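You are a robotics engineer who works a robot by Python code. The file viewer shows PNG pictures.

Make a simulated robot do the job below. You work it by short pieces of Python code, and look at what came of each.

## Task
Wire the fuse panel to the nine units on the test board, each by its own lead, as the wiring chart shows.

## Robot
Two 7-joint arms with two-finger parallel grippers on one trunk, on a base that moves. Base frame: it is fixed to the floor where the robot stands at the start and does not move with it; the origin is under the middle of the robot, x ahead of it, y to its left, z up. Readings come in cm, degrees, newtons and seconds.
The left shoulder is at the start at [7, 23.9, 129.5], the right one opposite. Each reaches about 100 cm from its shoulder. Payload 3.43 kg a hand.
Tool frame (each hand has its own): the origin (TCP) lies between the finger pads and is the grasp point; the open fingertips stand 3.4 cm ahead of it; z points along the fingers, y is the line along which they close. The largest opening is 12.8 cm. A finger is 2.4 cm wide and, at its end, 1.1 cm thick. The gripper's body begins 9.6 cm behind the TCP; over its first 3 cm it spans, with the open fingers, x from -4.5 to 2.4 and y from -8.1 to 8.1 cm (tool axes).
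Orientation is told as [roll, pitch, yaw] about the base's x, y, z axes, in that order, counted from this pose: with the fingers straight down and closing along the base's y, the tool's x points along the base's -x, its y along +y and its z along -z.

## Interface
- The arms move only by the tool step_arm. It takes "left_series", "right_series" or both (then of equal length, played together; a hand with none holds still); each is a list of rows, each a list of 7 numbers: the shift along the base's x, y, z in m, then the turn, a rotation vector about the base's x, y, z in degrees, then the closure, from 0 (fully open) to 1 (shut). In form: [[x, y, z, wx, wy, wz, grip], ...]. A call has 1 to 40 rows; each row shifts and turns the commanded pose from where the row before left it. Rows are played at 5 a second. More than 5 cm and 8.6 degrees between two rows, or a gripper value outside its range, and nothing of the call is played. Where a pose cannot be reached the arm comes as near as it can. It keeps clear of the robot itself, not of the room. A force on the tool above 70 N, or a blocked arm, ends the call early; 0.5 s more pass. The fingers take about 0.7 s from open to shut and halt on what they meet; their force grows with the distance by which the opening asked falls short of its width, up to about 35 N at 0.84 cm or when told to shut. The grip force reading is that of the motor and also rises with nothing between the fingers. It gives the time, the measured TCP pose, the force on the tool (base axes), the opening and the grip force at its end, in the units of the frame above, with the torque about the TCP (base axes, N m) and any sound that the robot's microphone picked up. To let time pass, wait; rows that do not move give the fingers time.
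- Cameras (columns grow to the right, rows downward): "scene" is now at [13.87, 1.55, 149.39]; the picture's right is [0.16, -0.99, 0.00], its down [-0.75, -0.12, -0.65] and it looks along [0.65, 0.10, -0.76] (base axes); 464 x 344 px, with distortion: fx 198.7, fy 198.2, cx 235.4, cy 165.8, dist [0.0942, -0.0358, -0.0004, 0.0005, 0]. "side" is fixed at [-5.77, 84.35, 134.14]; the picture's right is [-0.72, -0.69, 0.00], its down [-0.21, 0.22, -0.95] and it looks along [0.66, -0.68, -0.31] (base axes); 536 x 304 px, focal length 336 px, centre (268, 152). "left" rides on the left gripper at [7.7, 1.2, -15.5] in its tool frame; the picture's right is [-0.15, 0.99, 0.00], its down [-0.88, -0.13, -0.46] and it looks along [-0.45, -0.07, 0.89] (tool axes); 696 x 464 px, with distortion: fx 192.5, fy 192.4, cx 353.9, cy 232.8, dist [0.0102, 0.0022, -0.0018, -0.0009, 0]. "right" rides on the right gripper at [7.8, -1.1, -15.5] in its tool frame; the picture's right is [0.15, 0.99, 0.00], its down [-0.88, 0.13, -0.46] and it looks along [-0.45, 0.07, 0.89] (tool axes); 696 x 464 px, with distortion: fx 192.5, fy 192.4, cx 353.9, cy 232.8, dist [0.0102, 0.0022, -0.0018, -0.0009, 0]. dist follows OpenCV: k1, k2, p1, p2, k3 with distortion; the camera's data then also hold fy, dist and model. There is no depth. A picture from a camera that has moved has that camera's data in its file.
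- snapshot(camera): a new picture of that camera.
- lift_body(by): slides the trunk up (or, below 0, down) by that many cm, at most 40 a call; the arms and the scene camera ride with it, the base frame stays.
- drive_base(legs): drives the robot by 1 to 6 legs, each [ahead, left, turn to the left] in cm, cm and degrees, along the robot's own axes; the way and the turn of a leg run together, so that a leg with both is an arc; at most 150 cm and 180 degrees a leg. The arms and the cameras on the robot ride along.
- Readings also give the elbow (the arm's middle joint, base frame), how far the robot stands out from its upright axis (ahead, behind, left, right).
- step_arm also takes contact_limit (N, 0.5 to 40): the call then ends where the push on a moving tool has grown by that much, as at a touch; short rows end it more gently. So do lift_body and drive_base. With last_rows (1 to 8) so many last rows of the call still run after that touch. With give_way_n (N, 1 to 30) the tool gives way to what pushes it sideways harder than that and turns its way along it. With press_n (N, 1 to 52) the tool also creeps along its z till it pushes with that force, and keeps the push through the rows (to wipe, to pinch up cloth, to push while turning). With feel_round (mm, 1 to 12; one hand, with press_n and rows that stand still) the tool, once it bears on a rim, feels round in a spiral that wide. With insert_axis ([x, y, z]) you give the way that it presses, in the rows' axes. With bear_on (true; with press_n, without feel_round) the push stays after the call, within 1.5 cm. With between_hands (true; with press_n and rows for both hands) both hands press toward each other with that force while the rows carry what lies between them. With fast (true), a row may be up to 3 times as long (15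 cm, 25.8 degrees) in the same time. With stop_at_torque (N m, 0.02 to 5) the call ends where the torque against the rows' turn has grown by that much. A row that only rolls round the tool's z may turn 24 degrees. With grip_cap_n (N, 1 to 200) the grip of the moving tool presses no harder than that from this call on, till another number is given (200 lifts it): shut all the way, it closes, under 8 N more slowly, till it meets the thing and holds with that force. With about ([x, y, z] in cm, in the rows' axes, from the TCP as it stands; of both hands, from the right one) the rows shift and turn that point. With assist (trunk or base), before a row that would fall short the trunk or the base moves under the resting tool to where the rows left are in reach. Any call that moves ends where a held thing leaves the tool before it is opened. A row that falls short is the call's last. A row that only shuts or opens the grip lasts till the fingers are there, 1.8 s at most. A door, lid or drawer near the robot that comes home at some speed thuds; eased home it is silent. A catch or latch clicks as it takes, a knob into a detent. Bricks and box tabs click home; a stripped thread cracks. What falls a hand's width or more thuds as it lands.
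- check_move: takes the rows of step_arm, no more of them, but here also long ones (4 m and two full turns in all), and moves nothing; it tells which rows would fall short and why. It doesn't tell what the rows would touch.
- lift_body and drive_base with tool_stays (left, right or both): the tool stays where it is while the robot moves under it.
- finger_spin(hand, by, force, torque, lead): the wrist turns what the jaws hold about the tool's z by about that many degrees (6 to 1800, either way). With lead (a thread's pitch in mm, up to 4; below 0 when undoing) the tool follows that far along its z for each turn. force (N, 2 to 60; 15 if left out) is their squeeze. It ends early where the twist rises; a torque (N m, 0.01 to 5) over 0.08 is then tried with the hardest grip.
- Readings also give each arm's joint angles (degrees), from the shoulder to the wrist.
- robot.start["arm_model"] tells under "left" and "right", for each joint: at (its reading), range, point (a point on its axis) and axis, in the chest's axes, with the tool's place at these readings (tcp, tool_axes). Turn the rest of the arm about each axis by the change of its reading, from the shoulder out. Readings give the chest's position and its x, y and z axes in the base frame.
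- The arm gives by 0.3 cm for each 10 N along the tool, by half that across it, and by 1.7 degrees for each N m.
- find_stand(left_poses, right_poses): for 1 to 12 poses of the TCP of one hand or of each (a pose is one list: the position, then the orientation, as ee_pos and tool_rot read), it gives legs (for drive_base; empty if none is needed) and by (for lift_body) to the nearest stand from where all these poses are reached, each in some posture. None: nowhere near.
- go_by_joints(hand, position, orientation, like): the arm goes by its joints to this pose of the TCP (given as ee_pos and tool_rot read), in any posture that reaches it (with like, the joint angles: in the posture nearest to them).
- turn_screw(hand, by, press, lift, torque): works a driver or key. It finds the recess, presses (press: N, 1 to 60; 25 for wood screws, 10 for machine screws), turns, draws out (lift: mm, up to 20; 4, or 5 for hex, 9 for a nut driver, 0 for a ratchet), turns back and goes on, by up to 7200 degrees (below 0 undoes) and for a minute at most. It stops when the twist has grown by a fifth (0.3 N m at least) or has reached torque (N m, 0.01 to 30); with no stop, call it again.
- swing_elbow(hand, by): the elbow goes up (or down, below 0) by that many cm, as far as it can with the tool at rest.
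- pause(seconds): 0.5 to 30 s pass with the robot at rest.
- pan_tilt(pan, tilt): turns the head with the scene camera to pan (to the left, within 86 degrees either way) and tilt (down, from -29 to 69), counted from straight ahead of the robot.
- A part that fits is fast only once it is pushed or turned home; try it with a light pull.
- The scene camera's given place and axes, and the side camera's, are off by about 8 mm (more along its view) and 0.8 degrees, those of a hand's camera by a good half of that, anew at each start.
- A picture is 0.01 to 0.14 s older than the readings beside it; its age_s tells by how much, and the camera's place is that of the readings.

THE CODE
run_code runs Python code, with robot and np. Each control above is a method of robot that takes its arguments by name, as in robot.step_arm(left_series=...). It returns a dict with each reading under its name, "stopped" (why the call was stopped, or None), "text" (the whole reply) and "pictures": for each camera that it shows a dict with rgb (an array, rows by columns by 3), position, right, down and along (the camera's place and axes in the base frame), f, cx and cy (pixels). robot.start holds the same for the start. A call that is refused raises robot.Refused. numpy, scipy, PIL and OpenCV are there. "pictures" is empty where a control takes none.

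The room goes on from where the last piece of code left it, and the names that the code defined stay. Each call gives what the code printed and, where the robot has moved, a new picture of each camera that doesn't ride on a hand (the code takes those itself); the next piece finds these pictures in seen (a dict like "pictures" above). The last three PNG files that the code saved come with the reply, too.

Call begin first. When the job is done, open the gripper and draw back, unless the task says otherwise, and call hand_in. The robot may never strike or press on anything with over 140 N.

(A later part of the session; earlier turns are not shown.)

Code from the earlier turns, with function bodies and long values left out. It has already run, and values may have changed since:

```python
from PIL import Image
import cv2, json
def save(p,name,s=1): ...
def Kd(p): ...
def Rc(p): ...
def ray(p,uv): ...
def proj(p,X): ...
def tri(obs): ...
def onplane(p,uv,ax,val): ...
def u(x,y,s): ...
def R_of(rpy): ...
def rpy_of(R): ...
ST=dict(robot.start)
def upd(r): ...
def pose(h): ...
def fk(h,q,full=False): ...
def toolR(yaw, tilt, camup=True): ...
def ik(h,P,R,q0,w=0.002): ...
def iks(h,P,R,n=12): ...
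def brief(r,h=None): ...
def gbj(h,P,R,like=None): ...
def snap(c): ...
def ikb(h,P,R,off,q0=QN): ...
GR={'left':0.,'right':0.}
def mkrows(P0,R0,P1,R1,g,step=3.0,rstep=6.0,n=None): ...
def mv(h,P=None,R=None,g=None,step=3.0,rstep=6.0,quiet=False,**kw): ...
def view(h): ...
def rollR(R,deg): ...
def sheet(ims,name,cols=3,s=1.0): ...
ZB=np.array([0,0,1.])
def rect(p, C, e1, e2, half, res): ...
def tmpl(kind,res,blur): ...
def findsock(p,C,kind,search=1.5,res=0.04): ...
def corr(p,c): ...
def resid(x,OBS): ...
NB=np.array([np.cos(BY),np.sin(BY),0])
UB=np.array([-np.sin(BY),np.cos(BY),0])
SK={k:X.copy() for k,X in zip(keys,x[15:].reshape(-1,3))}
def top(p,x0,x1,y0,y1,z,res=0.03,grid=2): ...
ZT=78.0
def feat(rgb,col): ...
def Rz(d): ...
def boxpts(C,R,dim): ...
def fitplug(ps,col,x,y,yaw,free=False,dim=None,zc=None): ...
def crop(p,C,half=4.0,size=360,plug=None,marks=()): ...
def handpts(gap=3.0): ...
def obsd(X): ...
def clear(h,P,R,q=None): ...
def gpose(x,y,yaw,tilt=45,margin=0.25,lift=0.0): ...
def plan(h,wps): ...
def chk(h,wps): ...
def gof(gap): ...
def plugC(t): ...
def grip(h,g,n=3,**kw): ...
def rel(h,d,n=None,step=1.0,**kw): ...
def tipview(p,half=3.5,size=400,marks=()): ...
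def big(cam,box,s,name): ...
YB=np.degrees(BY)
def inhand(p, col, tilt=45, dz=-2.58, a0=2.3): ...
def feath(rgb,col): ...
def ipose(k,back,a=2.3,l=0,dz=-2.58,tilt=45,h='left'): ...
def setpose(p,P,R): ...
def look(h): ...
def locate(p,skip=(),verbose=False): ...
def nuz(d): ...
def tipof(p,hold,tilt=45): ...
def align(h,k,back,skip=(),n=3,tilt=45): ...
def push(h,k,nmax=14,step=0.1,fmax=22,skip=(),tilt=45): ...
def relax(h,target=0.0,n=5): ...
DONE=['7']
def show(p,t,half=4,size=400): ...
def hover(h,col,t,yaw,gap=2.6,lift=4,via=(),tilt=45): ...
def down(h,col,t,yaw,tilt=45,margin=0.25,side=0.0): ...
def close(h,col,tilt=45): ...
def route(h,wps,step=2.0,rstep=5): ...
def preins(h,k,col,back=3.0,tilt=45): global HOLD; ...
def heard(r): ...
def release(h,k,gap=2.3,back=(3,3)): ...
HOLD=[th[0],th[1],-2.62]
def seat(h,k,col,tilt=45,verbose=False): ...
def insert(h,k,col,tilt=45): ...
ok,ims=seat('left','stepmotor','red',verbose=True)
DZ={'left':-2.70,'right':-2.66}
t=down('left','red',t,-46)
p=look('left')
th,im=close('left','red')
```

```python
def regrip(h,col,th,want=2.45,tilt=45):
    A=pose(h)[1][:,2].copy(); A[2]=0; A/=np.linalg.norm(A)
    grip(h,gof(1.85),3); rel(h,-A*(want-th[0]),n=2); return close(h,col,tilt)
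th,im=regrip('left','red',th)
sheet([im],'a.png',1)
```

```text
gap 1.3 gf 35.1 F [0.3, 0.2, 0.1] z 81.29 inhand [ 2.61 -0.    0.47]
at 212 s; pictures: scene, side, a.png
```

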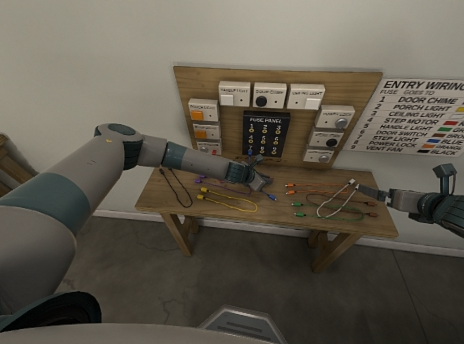

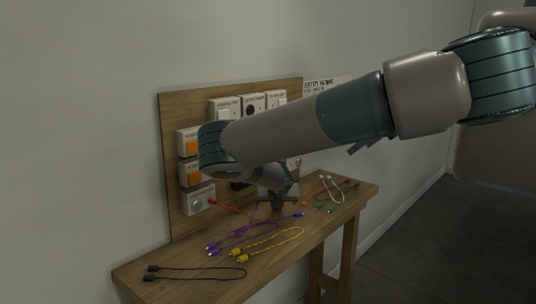

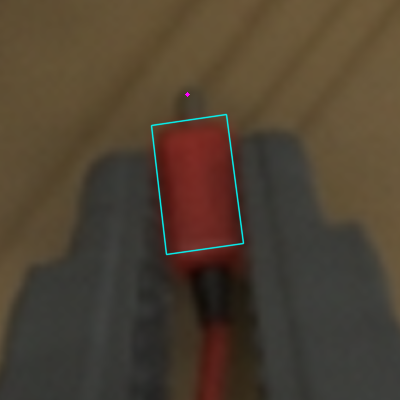

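```python
HOLD=[th[0],th[1],DZ['left']]
rel('left',[-0.5,0,1.0])
route('left',[([57,7,85],toolR(-30,45)),([55,11,93],toolR(3,45)),([58,13.6,98.6],toolR(3,45))])
p,th,im=preins('left','4','red')
ims=[im]
if abs(th[0]-HOLD[0])<0.12:
    ok,i2=insert('left','4','red'); print(ok); ims+=i2
    if ok: ims.append(release('left','4'))
sheet(ims,'a.png',4); big('side',(130,130,390,290),3,'b.png');
```

```text
inhand [2.65 0.01 0.79] gap 1.29 F [1.0, -0.3, 0.0] [ 70.  24. -89. 113.  25. -91. -90.]
locate ['1', '2', '3', '4', '5', '6', '8', '9', 'porch', 'steplight', 'vent'] [-0.04  0.19  0.16  0.12 -0.05  0.01] rms px 0.13
tip [-3.14  0.01  0.02] rot [0.12 0.15 0.06]
tip [-0.25  0.07  0.05] rot [0.05 0.09 0.08]
tip [-0.29 -0.07  0.01] rot [0.02 0.03 0.08]
tip [-0.31 -0.03 -0.02] rot [0.02 0.03 0.09]
touch tip [-0.13  0.05 -0.02] [0.31 0.18 0.3 ] []
EARLY TOUCH
False
at 223 s; pictures: scene, side, a.png, b.png
```

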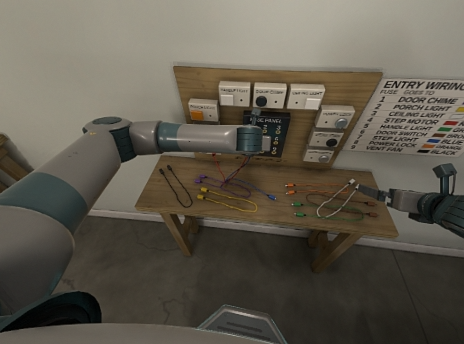

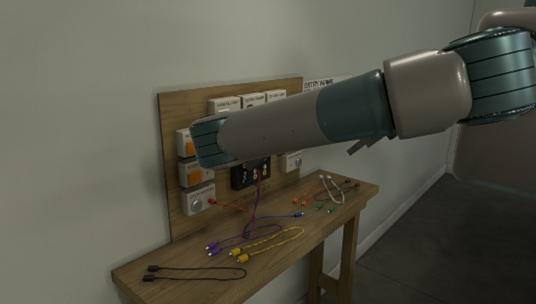

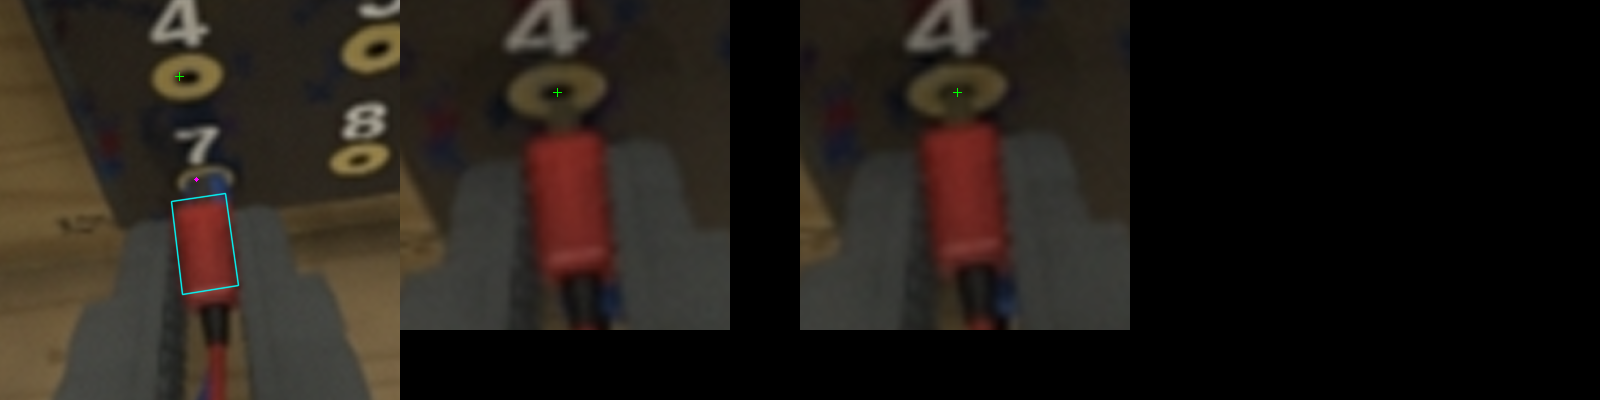

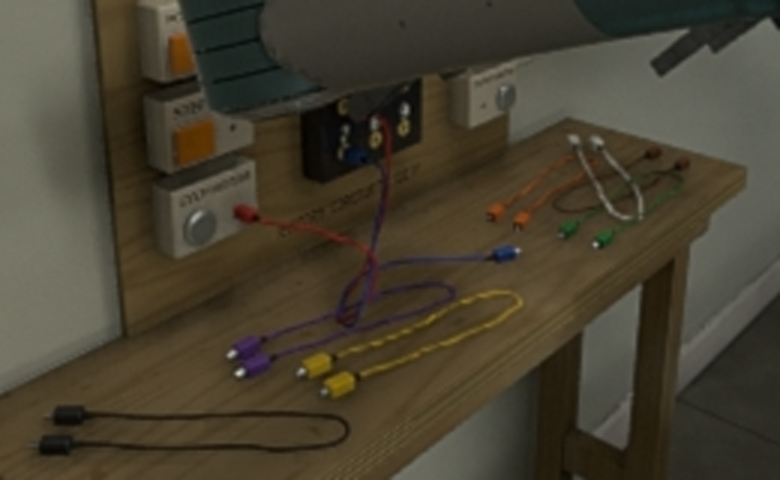

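```python
rel('left',-NB*0.2+ZB*0.2-UB*0.03,n=2)
r=rel('left',NB*1.0,step=0.08,contact_limit=5)
p=locate(look('left'),DONE+['4']); print(nuz(tipof(p,HOLD)-SK['4']),nuz(np.array(r['left_contact_force'])),heard(r))
sheet([crop(p,SK['4']-NB*1.5,3,400,marks=[SK['4']])],'a.png',1)
```

```text
[0.15 0.03 0.04] [-0.67  0.64 -1.  ] []
at 226 s; pictures: scene, side, a.png
```

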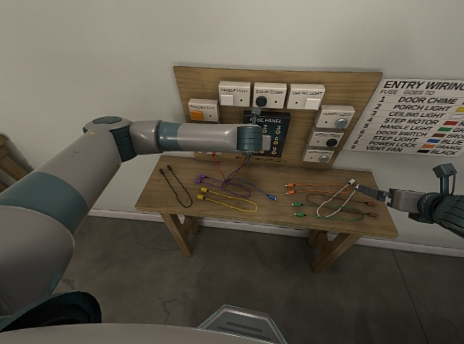

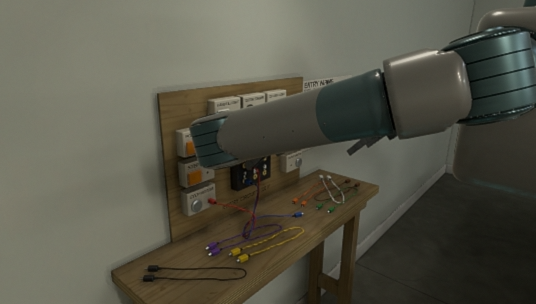

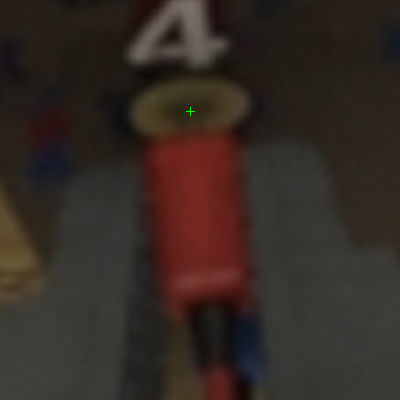

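```python
ok,ims=seat('left','4','red'); print(ok)
if ok: ims.append(release('left','4'))
def insert(h,k,col,tilt=45):
    p,e=align(h,k,0.35,skip=DONE,n=4,tilt=tilt); ims=[crop(p,SK[k]-NB*1.5,3,330,marks=[SK[k]])]
    for du,dz in[(0,0),(0,0.14),(0,-0.28),(0.12,0.14),(-0.24,0)]:
        if du or dz: rel(h,-NB*0.25,n=1); rel(h,UB*du+ZB*dz,n=1)
        r=rel(h,NB*1.2,step=0.08,contact_limit=5)
        p=locate(look(h),DONE+[k]); e=nuz(tipof(p,HOLD,tilt)-SK[k]); print('touch tip',e,nuz(np.array(r[h+'_contact_force'])),heard(r))
        if e[0]<-0.3 or e[0]>0.0: break
    if e[0]<=0.0: print('NOT IN'); return False,ims+[crop(p,SK[k]-NB*1.5,3,330,marks=[SK[k]])]
    ok,i2=seat(h,k,col,tilt); return ok,ims+i2
if ok:
    route('left',[([56,12,100],toolR(3,45)),([49,6,88],toolR(-10,30))],step=3)
    grip('left',gof(5)); p=look('left')
    Image.fromarray(top(p,48,78,-12,40,78.3,0.045)).save('b.png')
sheet(ims,'a.png',4)
```

```text
4 F [-11.36   1.66   0.35] tip [0.41 0.03 0.03] []
5 F [-9.44  1.19  0.37] tip [0.72 0.03 0.03] ['heard: snap']
end tip [0.81 0.03 0.02] F [-18.7    1.48   0.67] snap True inhand [2.7  0.   0.06]
pull [ 2.65 -2.31 -0.51] tip [0.81 0.03 0.04]
True
at 250 s; pictures: scene, side, b.png, a.png
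```

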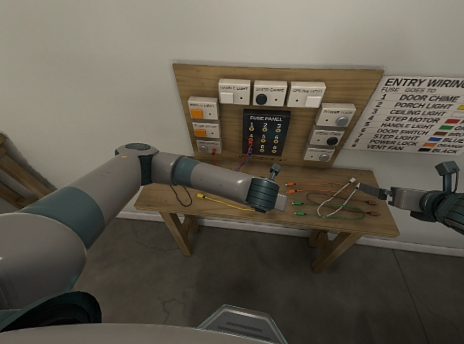

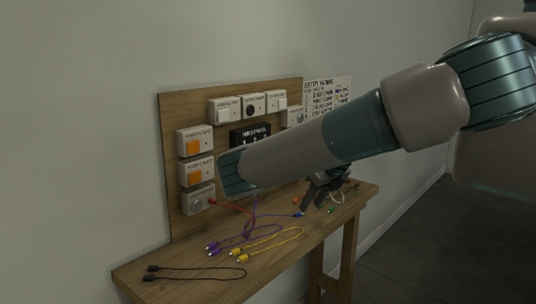

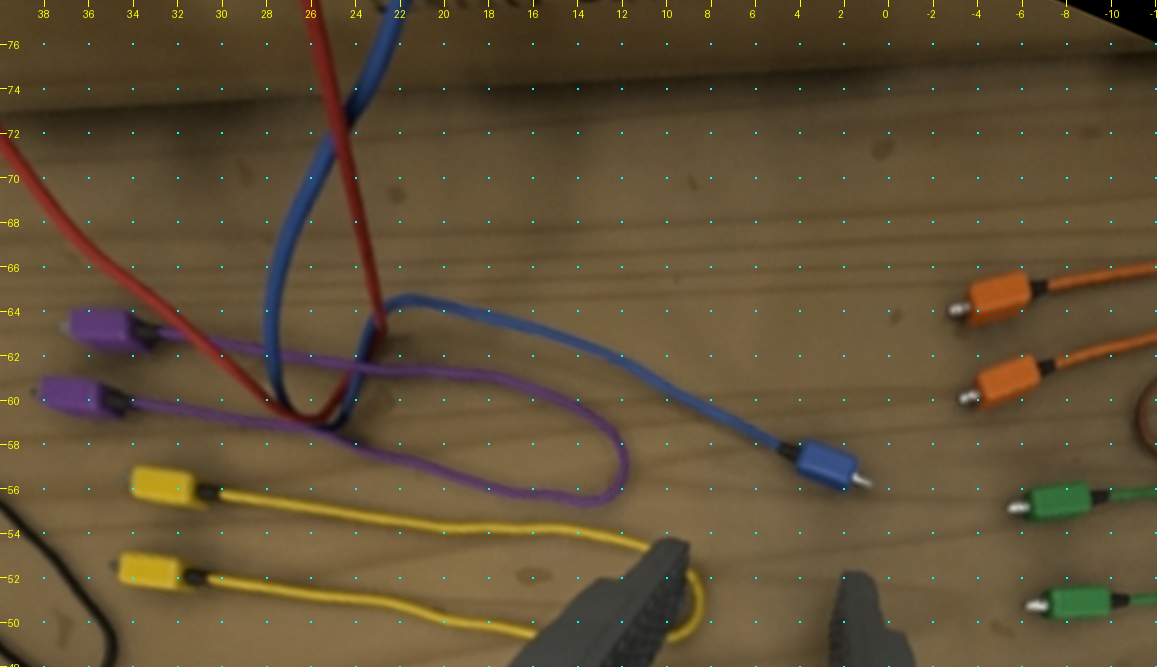

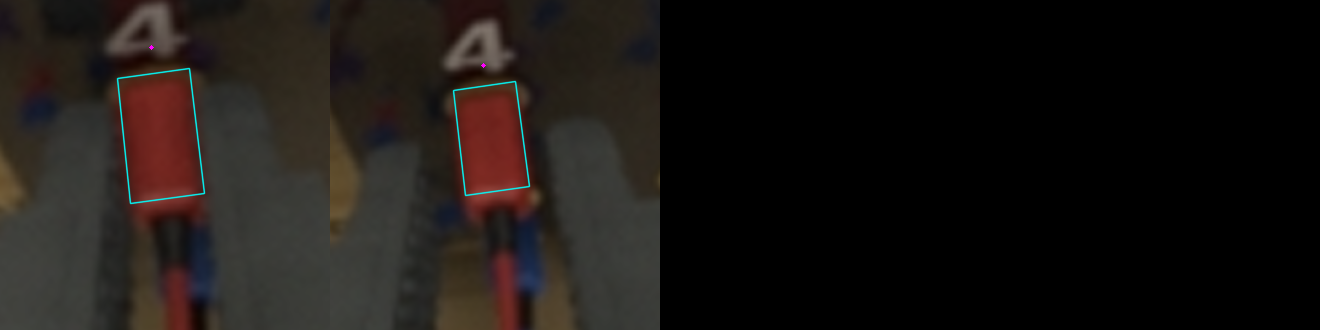

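```python
def pick(h,col,t,yaw,gap=2.8,via=(),tilt=45,side=0.0,margin=0.3):
    global HOLD
    p,t=hover(h,col,t,yaw,gap,via=via,tilt=tilt); ims=[show(p,t,5,330)]
    t=down(h,col,t,yaw,tilt,margin,side)
    th,im=close(h,col,tilt); ims.append(cv2.resize(im,(330,330)))
    if abs(ST[h+'_finger_gap']-1.3)<0.12 and not(2.3<th[0]<2.62):
        th,im=regrip(h,col,th,2.4,tilt); ims.append(cv2.resize(im,(330,330)))
    HOLD=[th[0],th[1],DZ[h]]
    return ims
t=fitplug([p],'blue',57,3,-108); print(t)
ims=pick('left','blue',t,-78,3.0)
sheet(ims,'a.png',3)
```

```text
[  56.89    2.89 -114.9 ]
{'fing': 12.1, 'body': 8.4, 'tab': 10.7, 'arm': 10.4} [  87.   21. -133.   95.   58.   -2. -156.]
plug [  57.01    2.96 -112.45]
touch -0.05 [-0.6, 0.0, 0.5] True
gap 1.27 gf 34.9 F [-0.3, 0.2, 0.6] z 81.36 inhand [3.12 0.01 0.64]
gap 1.32 gf 31.8 F [0.0, 0.0, 1.8] z 81.33 inhand [ 2.73 -0.02 -0.23]
at 264 s; pictures: scene, side, a.png
```

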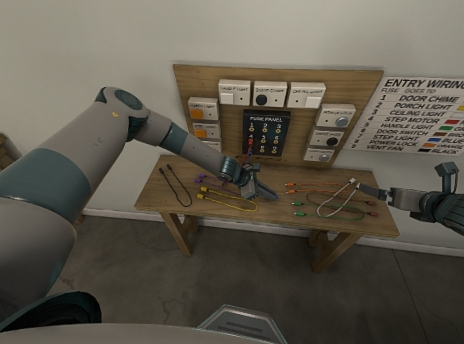

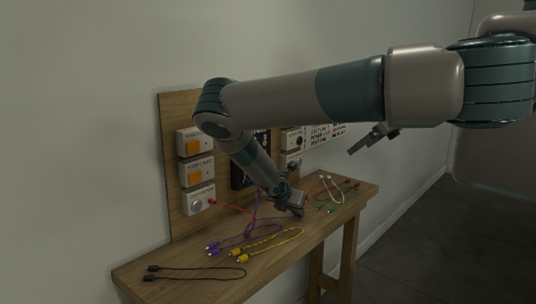

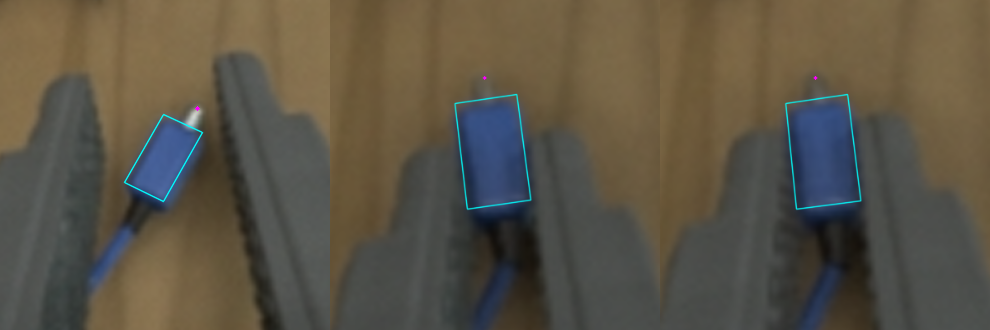

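```python
th,im=regrip('left','blue',[2.73],2.4); ims=[im]
HOLD=[th[0],th[1],DZ['left']]
def carry(h,k,col,wps,go=True,tilt=45):
    rel(h,[0,0,1.5])
    if not route(h,wps): return False,[]
    p,th,im=preins(h,k,col,tilt=tilt); ims=[cv2.resize(crop(p,SK[k]-NB*4,8,400,marks=[SK[k]]),(330,330))]
    if not go: return False,ims
    if abs(th[0]-HOLD[0])>0.12: print('plug moved in hand'); return False,ims+[im]
    ok,i2=insert(h,k,col,tilt); ims+=i2; print('OK' if ok else 'NOT OK')
    if ok: ims.append(release(h,k))
    return ok,ims
if 2.3<th[0]<2.65:
    ok,i2=carry('left','steplight','blue',[([53,8,86],toolR(-50,45)),([51,15,91],toolR(3,45)),([54,26,98],toolR(3,45))]); ims+=i2
sheet(ims,'a.png',5,0.8); big('side',(130,130,390,290),3,'b.png');
```

```text
gap 1.27 gf 34.7 F [-0.3, -0.9, -0.4] z 81.23 inhand [ 2.48 -0.01 -1.07]
inhand [ 2.43  0.01 -1.36] gap 1.26 F [0.3, -0.9, -0.4] [  60.   44.  -72.  122.   26.  -85. -106.]
locate ['1', '2', '3', '5', '6', 'porch', 'steplight'] [ 0.01  0.17 -0.02 -0.03  0.01  0.06] rms px 0.13
tip [-2.92 -0.22 -0.13] rot [ 0.16 -0.18  0.25]
tip [-0.3   0.1  -0.05] rot [ 0.2  -0.12  0.31]
tip [-0.36 -0.06  0.03] rot [ 0.17 -0.13  0.25]
tip [-0.39 -0.09 -0.02] rot [ 0.19 -0.12  0.29]
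touch tip [ 0.33 -0.04 -0.09] [-1.2   1.96 -1.2 ] []
4 F [-11.93   1.55   0.1 ] tip [ 0.51 -0.03 -0.07] []
5 F [-8.58  0.6  -0.34] tip [ 0.8  -0.03 -0.08] ['heard: snap']
end tip [ 0.9  -0.03 -0.08] F [-16.77   0.9    0.47] snap True inhand [ 2.44  0.01 -0.98]
pull [ 2.27  0.09 -0.76] tip [ 0.92 -0.04 -0.08]
OK
at 298 s; pictures: scene, side, a.png, b.png
```

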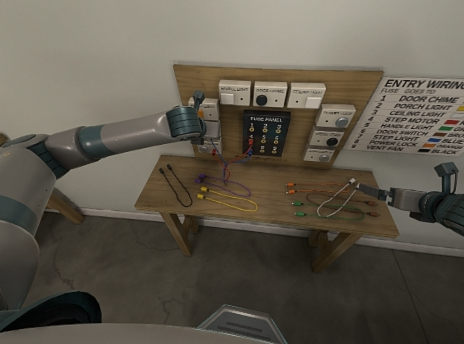

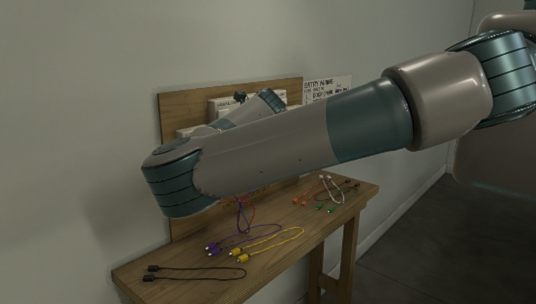

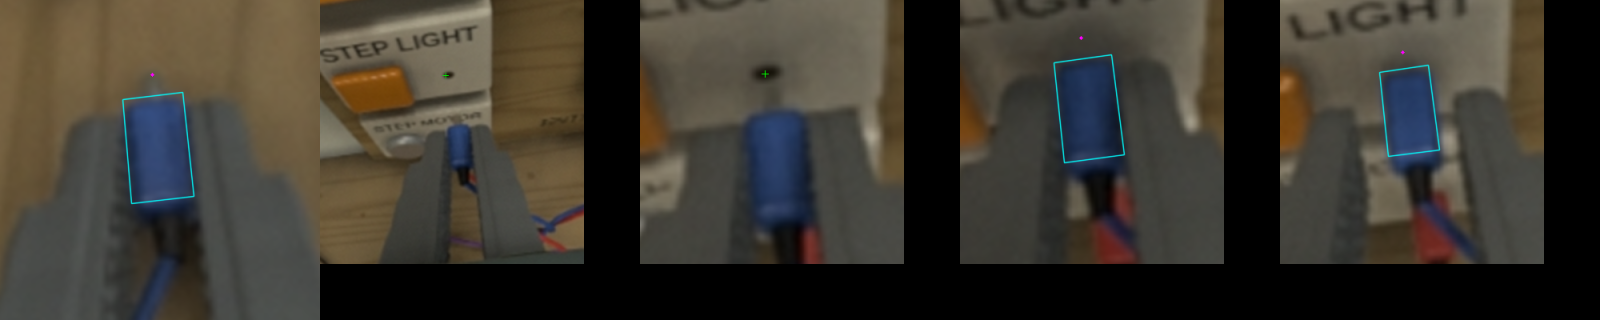

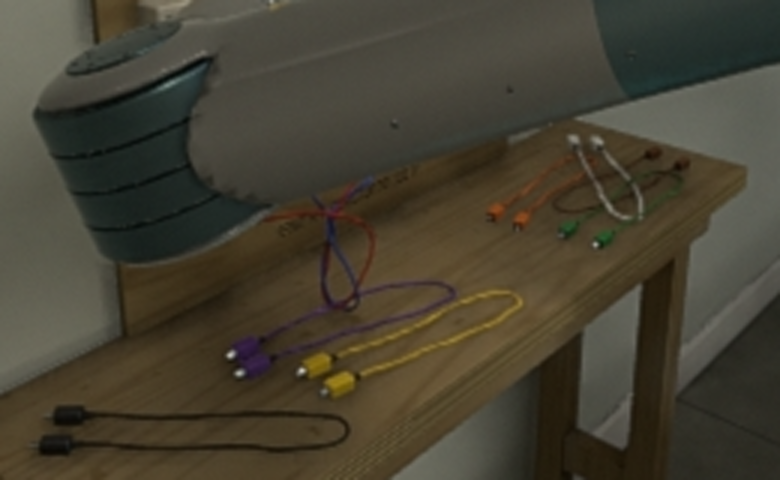

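```python
route('left',[([55,30,105],toolR(3,45)),([54,48,103],toolR(0,45))],step=3)
grip('right',gof(6)); route('right',[([48,-18,88],toolR(0,27))],step=3); p=look('right')
Image.fromarray(top(p,46,78,-42,2,78.3,0.033)).save('a.png')
t=fitplug([p],'orange',64.35,-4.5,102); print(t)
plan('right',[([54,-10,88],toolR(50,45)),gpose(t[0],t[1],78,lift=4),gpose(t[0],t[1],78)])
```

```text
[ 64.29  -4.57 107.26]
   [ 54 -10  88] [  41.   55.  -68.  115.   50.  -39. -169.] err 0.0 {'fing': 13.3, 'body': 15.3, 'tab': 13.6, 'arm': 20.0}
   [63.8 -6.8 85.3] [  91.   29. -144.   79.   17.   25. -119.] err 0.0 {'fing': 4.7, 'body': 1.4, 'tab': 10.9, 'arm': 4.8}
   [63.8 -6.8 81.3] [  86.   28. -142.   74.   17.   25. -121.] err 0.0 {'fing': 4.7, 'body': 1.4, 'tab': 6.9, 'arm': 4.8}
at 305 s; pictures: scene, side, a.png
```

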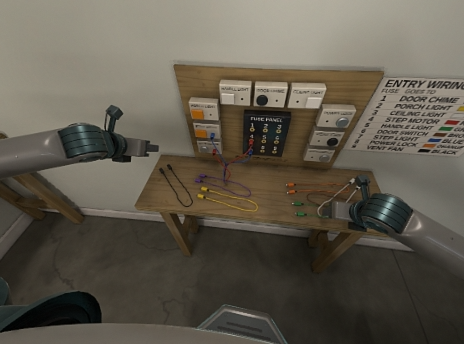

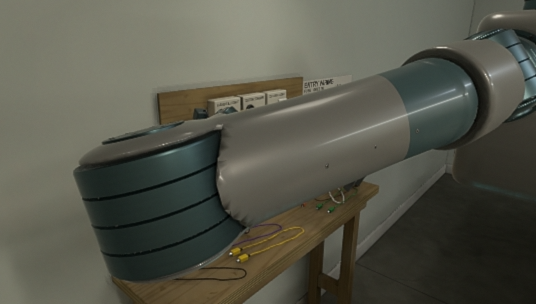

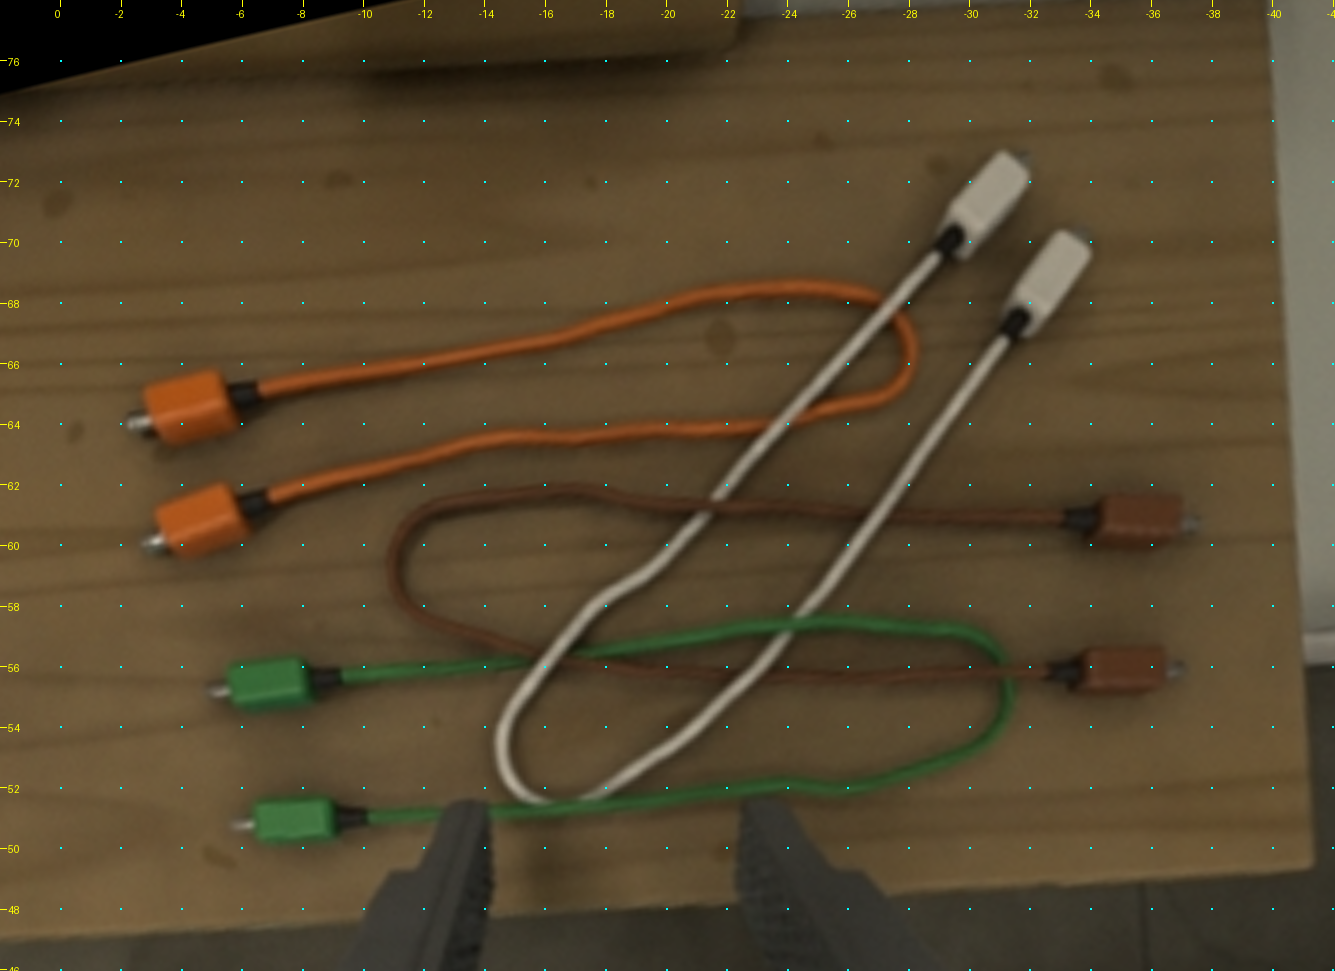

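```python
route('right',[([54,-10,88],toolR(35,45))],step=3)
ims=pick('right','orange',t,74,2.8,side=-0.2)
sheet(ims,'a.png',3)
```

```text
{'fing': 4.9, 'body': 2.1, 'tab': 10.8, 'arm': 6.2} [  95.   29. -148.   85.   29.   20. -127.]
plug [ 64.35  -4.52 103.78]
touch 0.26 [-0.4, 0.0, 0.1] True
gap 1.3 gf 34.8 F [-0.1, 0.3, 0.6] z 81.63 inhand [ 2.99  0.06 -2.01]
gap 1.32 gf 35.1 F [0.1, 1.1, 1.1] z 81.82 inhand [ 2.53  0.07 -2.13]
at 319 s; pictures: scene, side, a.png
```

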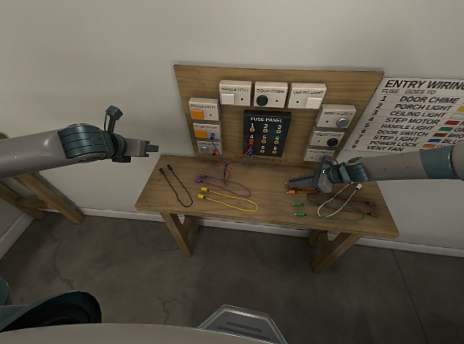

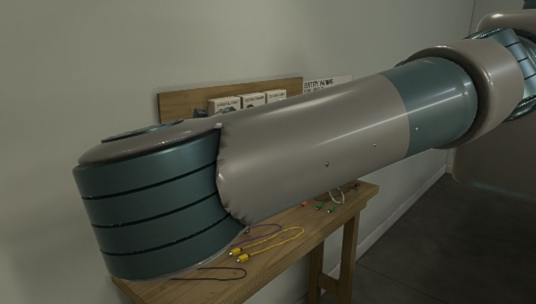

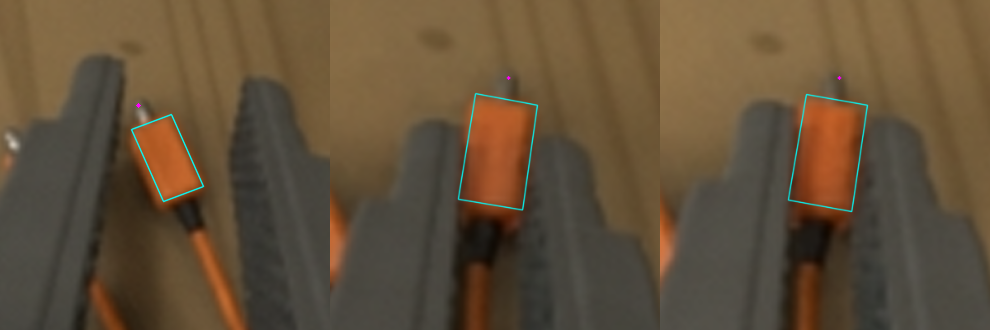

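```python
def retouch(h,col,tilt=45,da=0.0):
    grip(h,gof(1.85),3)
    if da:
        A=pose(h)[1][:,2].copy(); A[2]=0; A/=np.linalg.norm(A); rel(h,A*da+ZB*0.1,n=2)
    for i in range(2):
        r=rel(h,[0,0,-0.9],step=0.08,contact_limit=3.5); print('touch',r[h+'_ee_pos'][2],look(h)['P'][2].round(2),r[h+'_contact_force'],bool(r['stopped']))
    rel(h,[0,0,0.08],n=1)
    return close(h,col,tilt)
th,im=retouch('right','orange',da=0.1); sheet([im],'a.png',1)
```

```text
touch 81.26 81.13 [0.1, -0.3, 0.7] True
touch 81.27 81.13 [-0.5, 0.0, 0.8] True
gap 1.27 gf 35.3 F [0.4, 1.3, -0.8] z 81.13 inhand [ 2.95  0.06 -1.31]
at 327 s; pictures: scene, side, a.png
```

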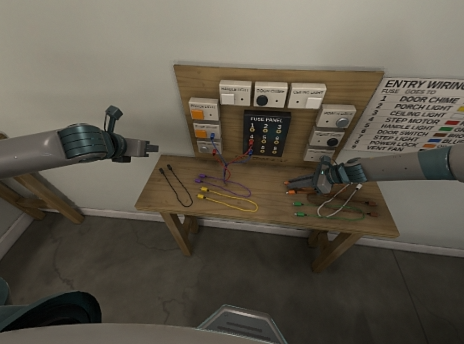

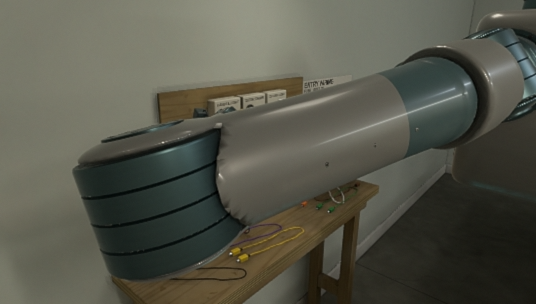

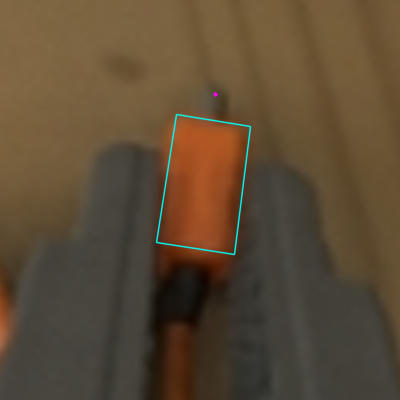

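```python
def down(h,col,t,yaw,tilt=45,margin=0.25,side=0.0):
    L=Rz(yaw)[:,1]*side
    G,RG=gpose(t[0],t[1],yaw,tilt,margin); mv(h,G+L+[0,0,1.7],RG,step=1.5,quiet=True)
    p=look(h); t2=fitplug([p],col,*t)
    if np.hypot(*(t2-t)[:2])<0.6: t=t2
    else: print('refit off',t2)
    G,RG=gpose(t[0],t[1],yaw,tilt,margin)
    d=G+L-p['P']; d[2]=0; rel(h,d,n=1)
    for i in range(3):
        r=rel(h,[0,0,G[2]-0.6-pose(h)[0][2]],step=0.12,contact_limit=3.5); z=(r[h+'_ee_pos'][2]+look(h)['P'][2])/2
        print('touch',round(z-G[2],2),r[h+'_contact_force'],bool(r['stopped']))
        if z-G[2]<0.14: break
    rel(h,[0,0,0.08],n=1)
    return t
th,im=regrip('right','orange',th,2.3); sheet([im],'a.png',1)
```

```text
gap 1.28 gf 35.1 F [0.1, -0.8, 1.4] z 81.48 inhand [ 2.66  0.06 -1.68]
at 330 s; pictures: scene, side, a.png
```

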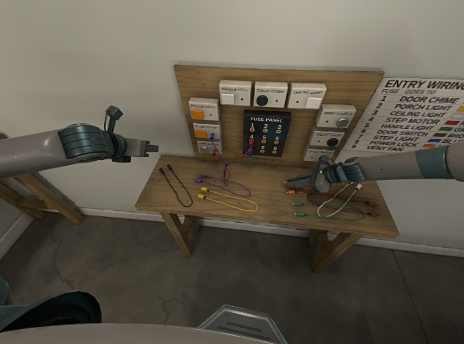

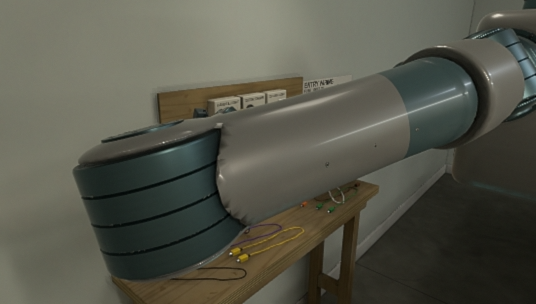

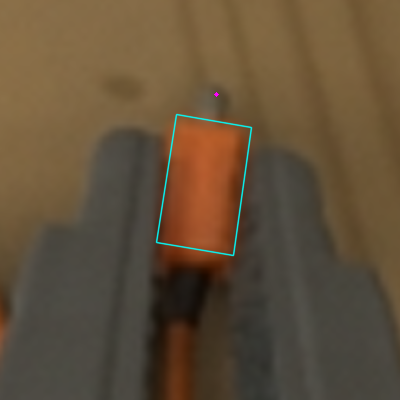

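```python
HOLD=[th[0],th[1],DZ['right']]
ok,ims=carry('right','8','orange',[([58,-4,87],toolR(55,45)),([57,6,92.5],toolR(3,45))])
sheet(ims,'a.png',4)
```

```text
inhand [2.74 0.02 1.57] gap 1.28 F [-0.5, 0.3, 0.3] [  78.   15. -107.  104.   27.  -79.  -78.]
locate ['1', '2', '3', '5', '6', '8', '9', 'vent', 'doorsw'] [ 0.04 -0.01 -0.08 -0.06 -0.08 -0.09] rms px 0.1
tip [-2.99  0.09 -0.05] rot [0.2  0.22 0.04]
tip [-0.34 -0.1   0.05] rot [0.17 0.22 0.04]
tip [-0.31 -0.03 -0.01] rot [0.21 0.2  0.05]
touch tip [ 0.2  -0.01 -0.13] [-0.24 -0.69 -1.5 ] []
4 F [-11.09  -1.33   1.45] tip [ 0.45 -0.01 -0.13] []
5 F [-9.6  -0.15 -0.54] tip [ 0.73 -0.01 -0.13] ['heard: snap']
end tip [ 0.85 -0.01 -0.13] F [-18.09  -1.28   0.11] snap True inhand [2.92 0.03 1.63]
pull [ 4.06  1.4  -0.47] tip [ 0.85 -0.01 -0.13]
OK
at 362 s; pictures: scene, side, a.png
```

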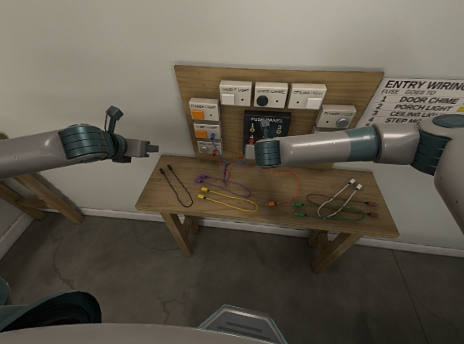

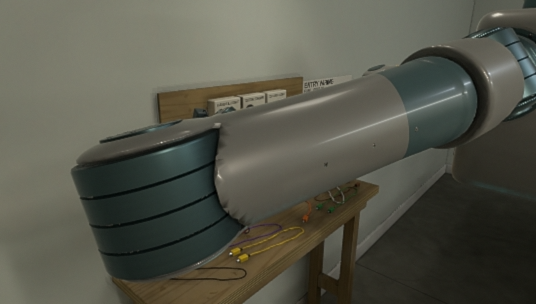

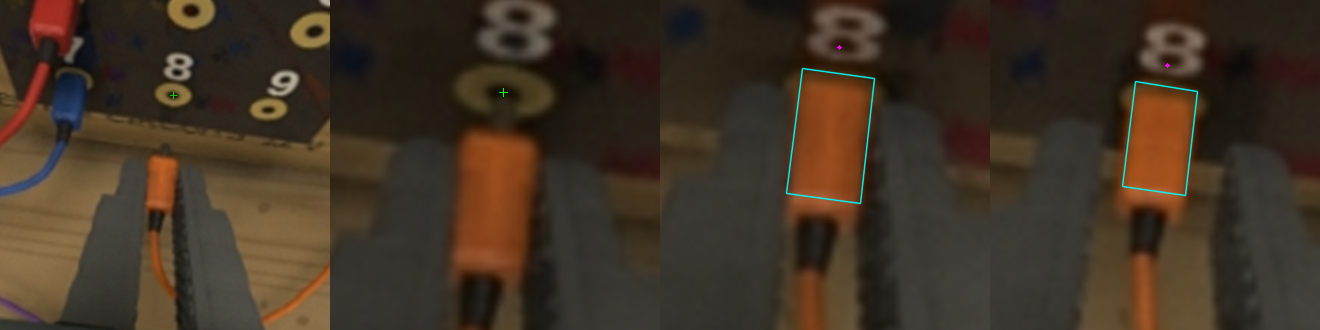

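```python
DZ['right']=-2.58
def survey(h,P,yaw,box,res=0.045,name='a.png',tilt=27,via=()):
    GR[h]=gof(7); route(h,list(via)+[(P,toolR(yaw,tilt))],step=3); p=look(h)
    Image.fromarray(top(p,*box,78.3,res)).save(name); return p
p=survey('right',[46,-6,89],0,(45,78,-40,20),via=[([55,6,97],toolR(3,45))])
```

```text
at 365 s; pictures: scene, side, a.png
```

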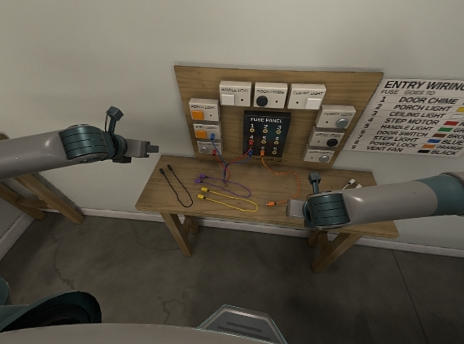

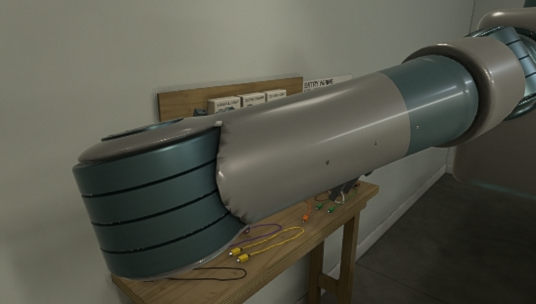

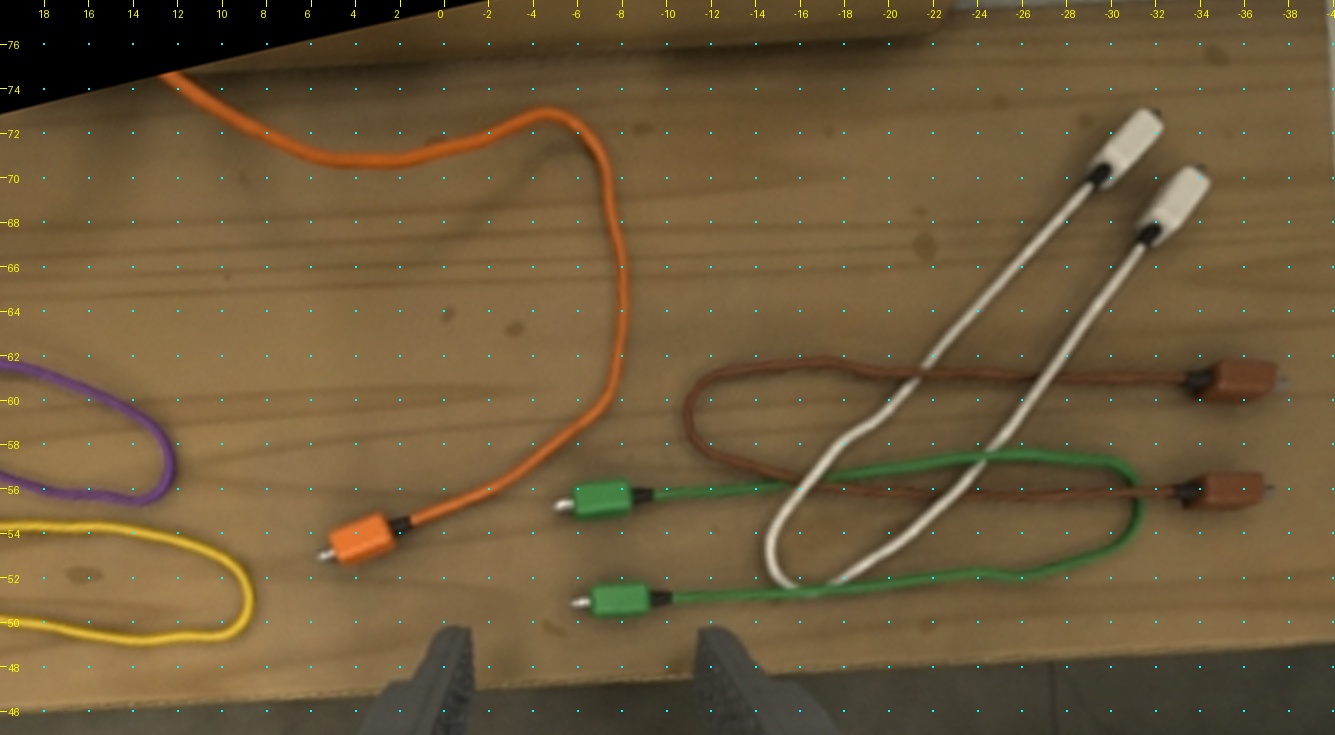

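```python
def cpose(x,y,yaw,tilt=0,lift=0):
    # lowest fingertip edge at (x,y) on the bench
    R=toolR(yaw,tilt); s,c_=np.sin(np.radians(tilt)),np.cos(np.radians(tilt)); A=Rz(yaw)[:,0]
    off=3.4*s-(1.2*c_ if tilt>8 else 0)
    P=np.array([x,y,0])-A*off; P[2]=ZT+3.4*c_+1.2*s+lift; return P,R
plan('right',[cpose(53.6,-14.6,0,3,4),cpose(53.6,-14.6,0,3,0),([56,-21,95],toolR(0,15)),([54,-21,112],toolR(0,30))])
mv('right',*cpose(53.6,-14.6,0,3,2.0),g=gof(2.2))
p=look('right'); Image.fromarray(top(p,47,63,-25,-5,78.25,0.025,1)).save('a.png')
```

```text
[ 53.4 -14.6  85.5] [  79.   41. -108.  104.   72.  -67. -112.] err 0.0 {'fing': 16.8, 'body': 8.3, 'tab': 16.8, 'arm': 12.4}
   [ 53.4 -14.6  81.5] [  76.   40. -109.  101.   69.  -64. -112.] err 0.0 {'fing': 16.8, 'body': 8.3, 'tab': 12.8, 'arm': 12.4}
   [ 56 -21  95] [  87.   53. -106.  114.   66.  -68. -113.] err 0.0 {'fing': 13.8, 'body': 8.5, 'tab': 14.9, 'arm': 12.9}
   [ 54 -21 112] [ 101.   60.  -99.  131.   66.  -77. -106.] err 0.0 {'fing': 14.0, 'body': 10.8, 'tab': 27.6, 'arm': 17.5}
right pos [53.32, -14.63, 83.39] rot [-0.1, 2.9, 180.0] F [0.9, -0.7, -1.3] gap 2.23 gf 0.0 q [  79.   41. -111.  104.   71.  -64. -111.] elb [37.37, -41.56, 122.2]
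   err [-0.1  -0.03 -0.07] 0.1
at 367 s; pictures: scene, side, a.png
```

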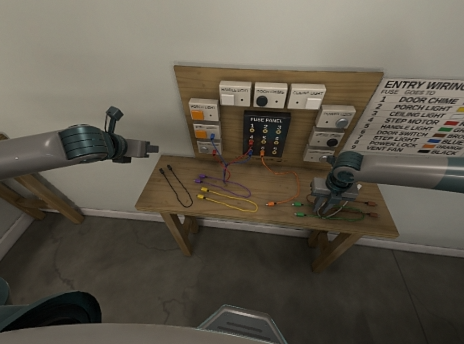

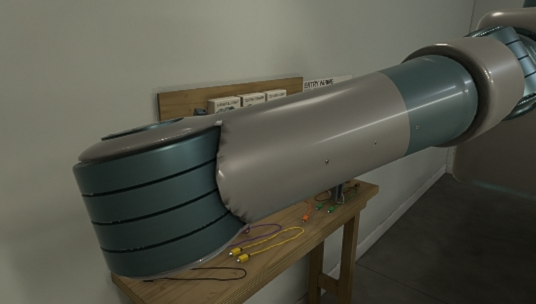

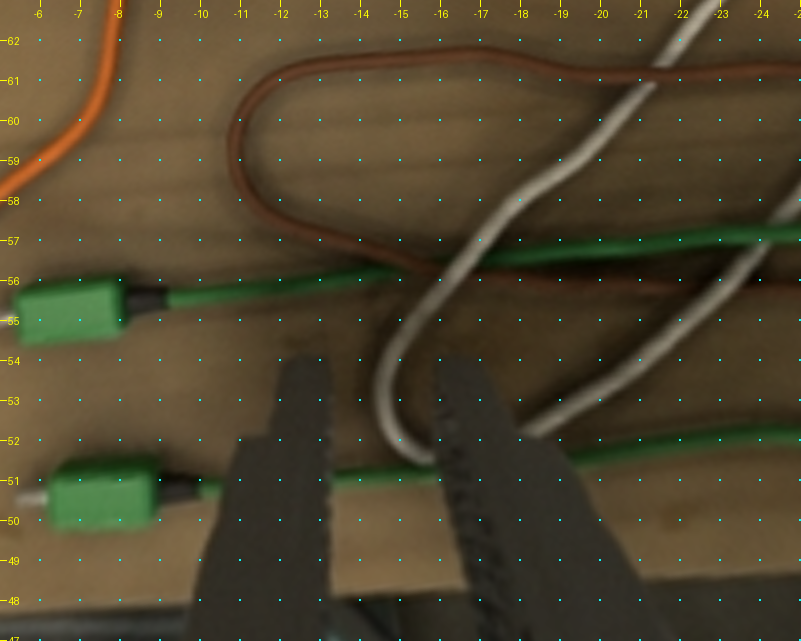

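```python
P,R=cpose(53.5,-14.7,0,3,0)
d=P-look('right')['P']; d[2]=0; rel('right',d,n=1)
r=rel('right',[0,0,-2.5],step=0.12,contact_limit=3.5); print(r['right_ee_pos'],P,r['stopped'])
rel('right',[0,0,0.08],n=1)
r=grip('right',1.0,6,grip_cap_n=15); brief(r,'right'); p0=look('right')
mv('right',[54.5,-17,89],toolR(0,8),step=1.0); p=look('right')
sheet([crop(p0,[56,-17,78.3],9,500),crop(p,[58,-21,78.3],15,500)],'a.png',2)
```

```text
[53.57, -14.83, 81.44] [ 53.32 -14.7   81.46] stopped in row 19 (right hand): the force on the tool changed by as much as was asked; the commanded pose now lies on the row's line, as far along as the tool got
right pos [53.69, -14.92, 81.48] rot [0.2, 3.0, 180.0] F [-0.8, 0.1, 0.6] gap 0.33 gf 15.3 q [  77.   40. -111.  101.   69.  -63. -111.] elb [37.88, -41.15, 120.96]
right pos [54.36, -16.88, 89.04] rot [-0.1, 8.1, -180.0] F [0.2, 0.4, 0.3] gap 0.33 gf 15.4 q [  83.   46. -109.  110.   68.  -66. -110.] elb [35.45, -44.73, 125.08]
   err [-0.14  0.12  0.04] 0.1
at 377 s; pictures: scene, side, a.png
```

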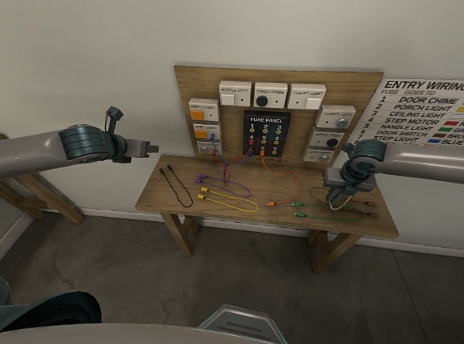

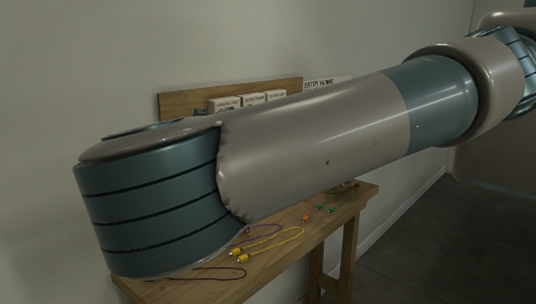

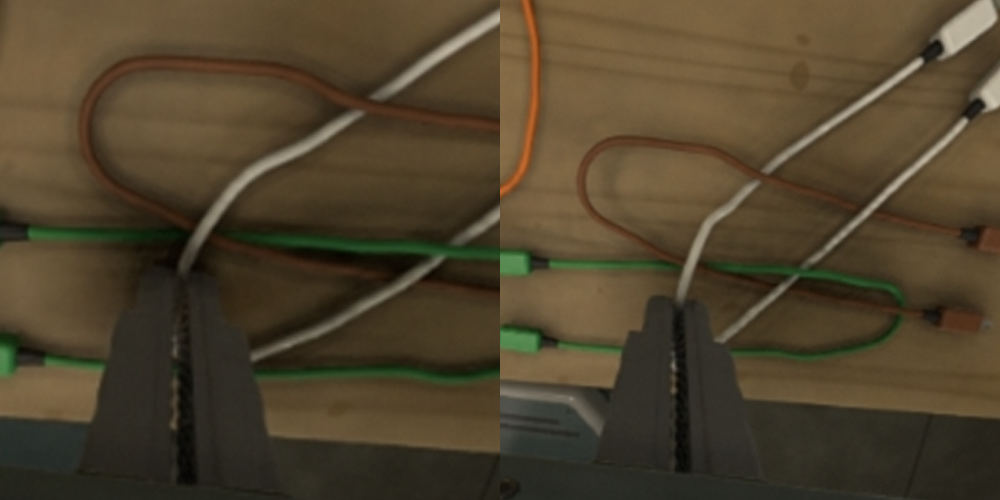

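```python
plan('left',[([50,28,96],toolR(-20,45)),([52,6,88],toolR(-70,55))])
GR['left']=0.0
route('left',[([50,28,96],toolR(-20,45)),([52,6,88],toolR(-70,55))],step=3)
ims=[]
for P in([54,-19,96],[53.5,-20,102]):
    mv('right',P,toolR(0,15),step=0.8,quiet=True); print(ST['right_contact_force'],ST['right_finger_gap'])
    ims+=[crop(look('left'),[58,-22,84],20,450),crop(look('right'),[58,-22,78.3],18,450)]
sheet(ims,'a.png',2)
```

```text
[50 28 96] [  49.   56.  -76.  137.   20.  -69. -115.] err 0.0 {'fing': 13.5, 'body': 20.2, 'tab': 21.6, 'arm': 26.7}
   [52  6 88] [  64.   36. -102.  108.   37.  -19. -152.] err 0.0 {'fing': 15.1, 'body': 14.2, 'tab': 11.8, 'arm': 16.5}
[0.0, 0.1, -0.8] 0.33
[0.2, 0.5, -0.5] 0.33
at 387 s; pictures: scene, side, a.png
```

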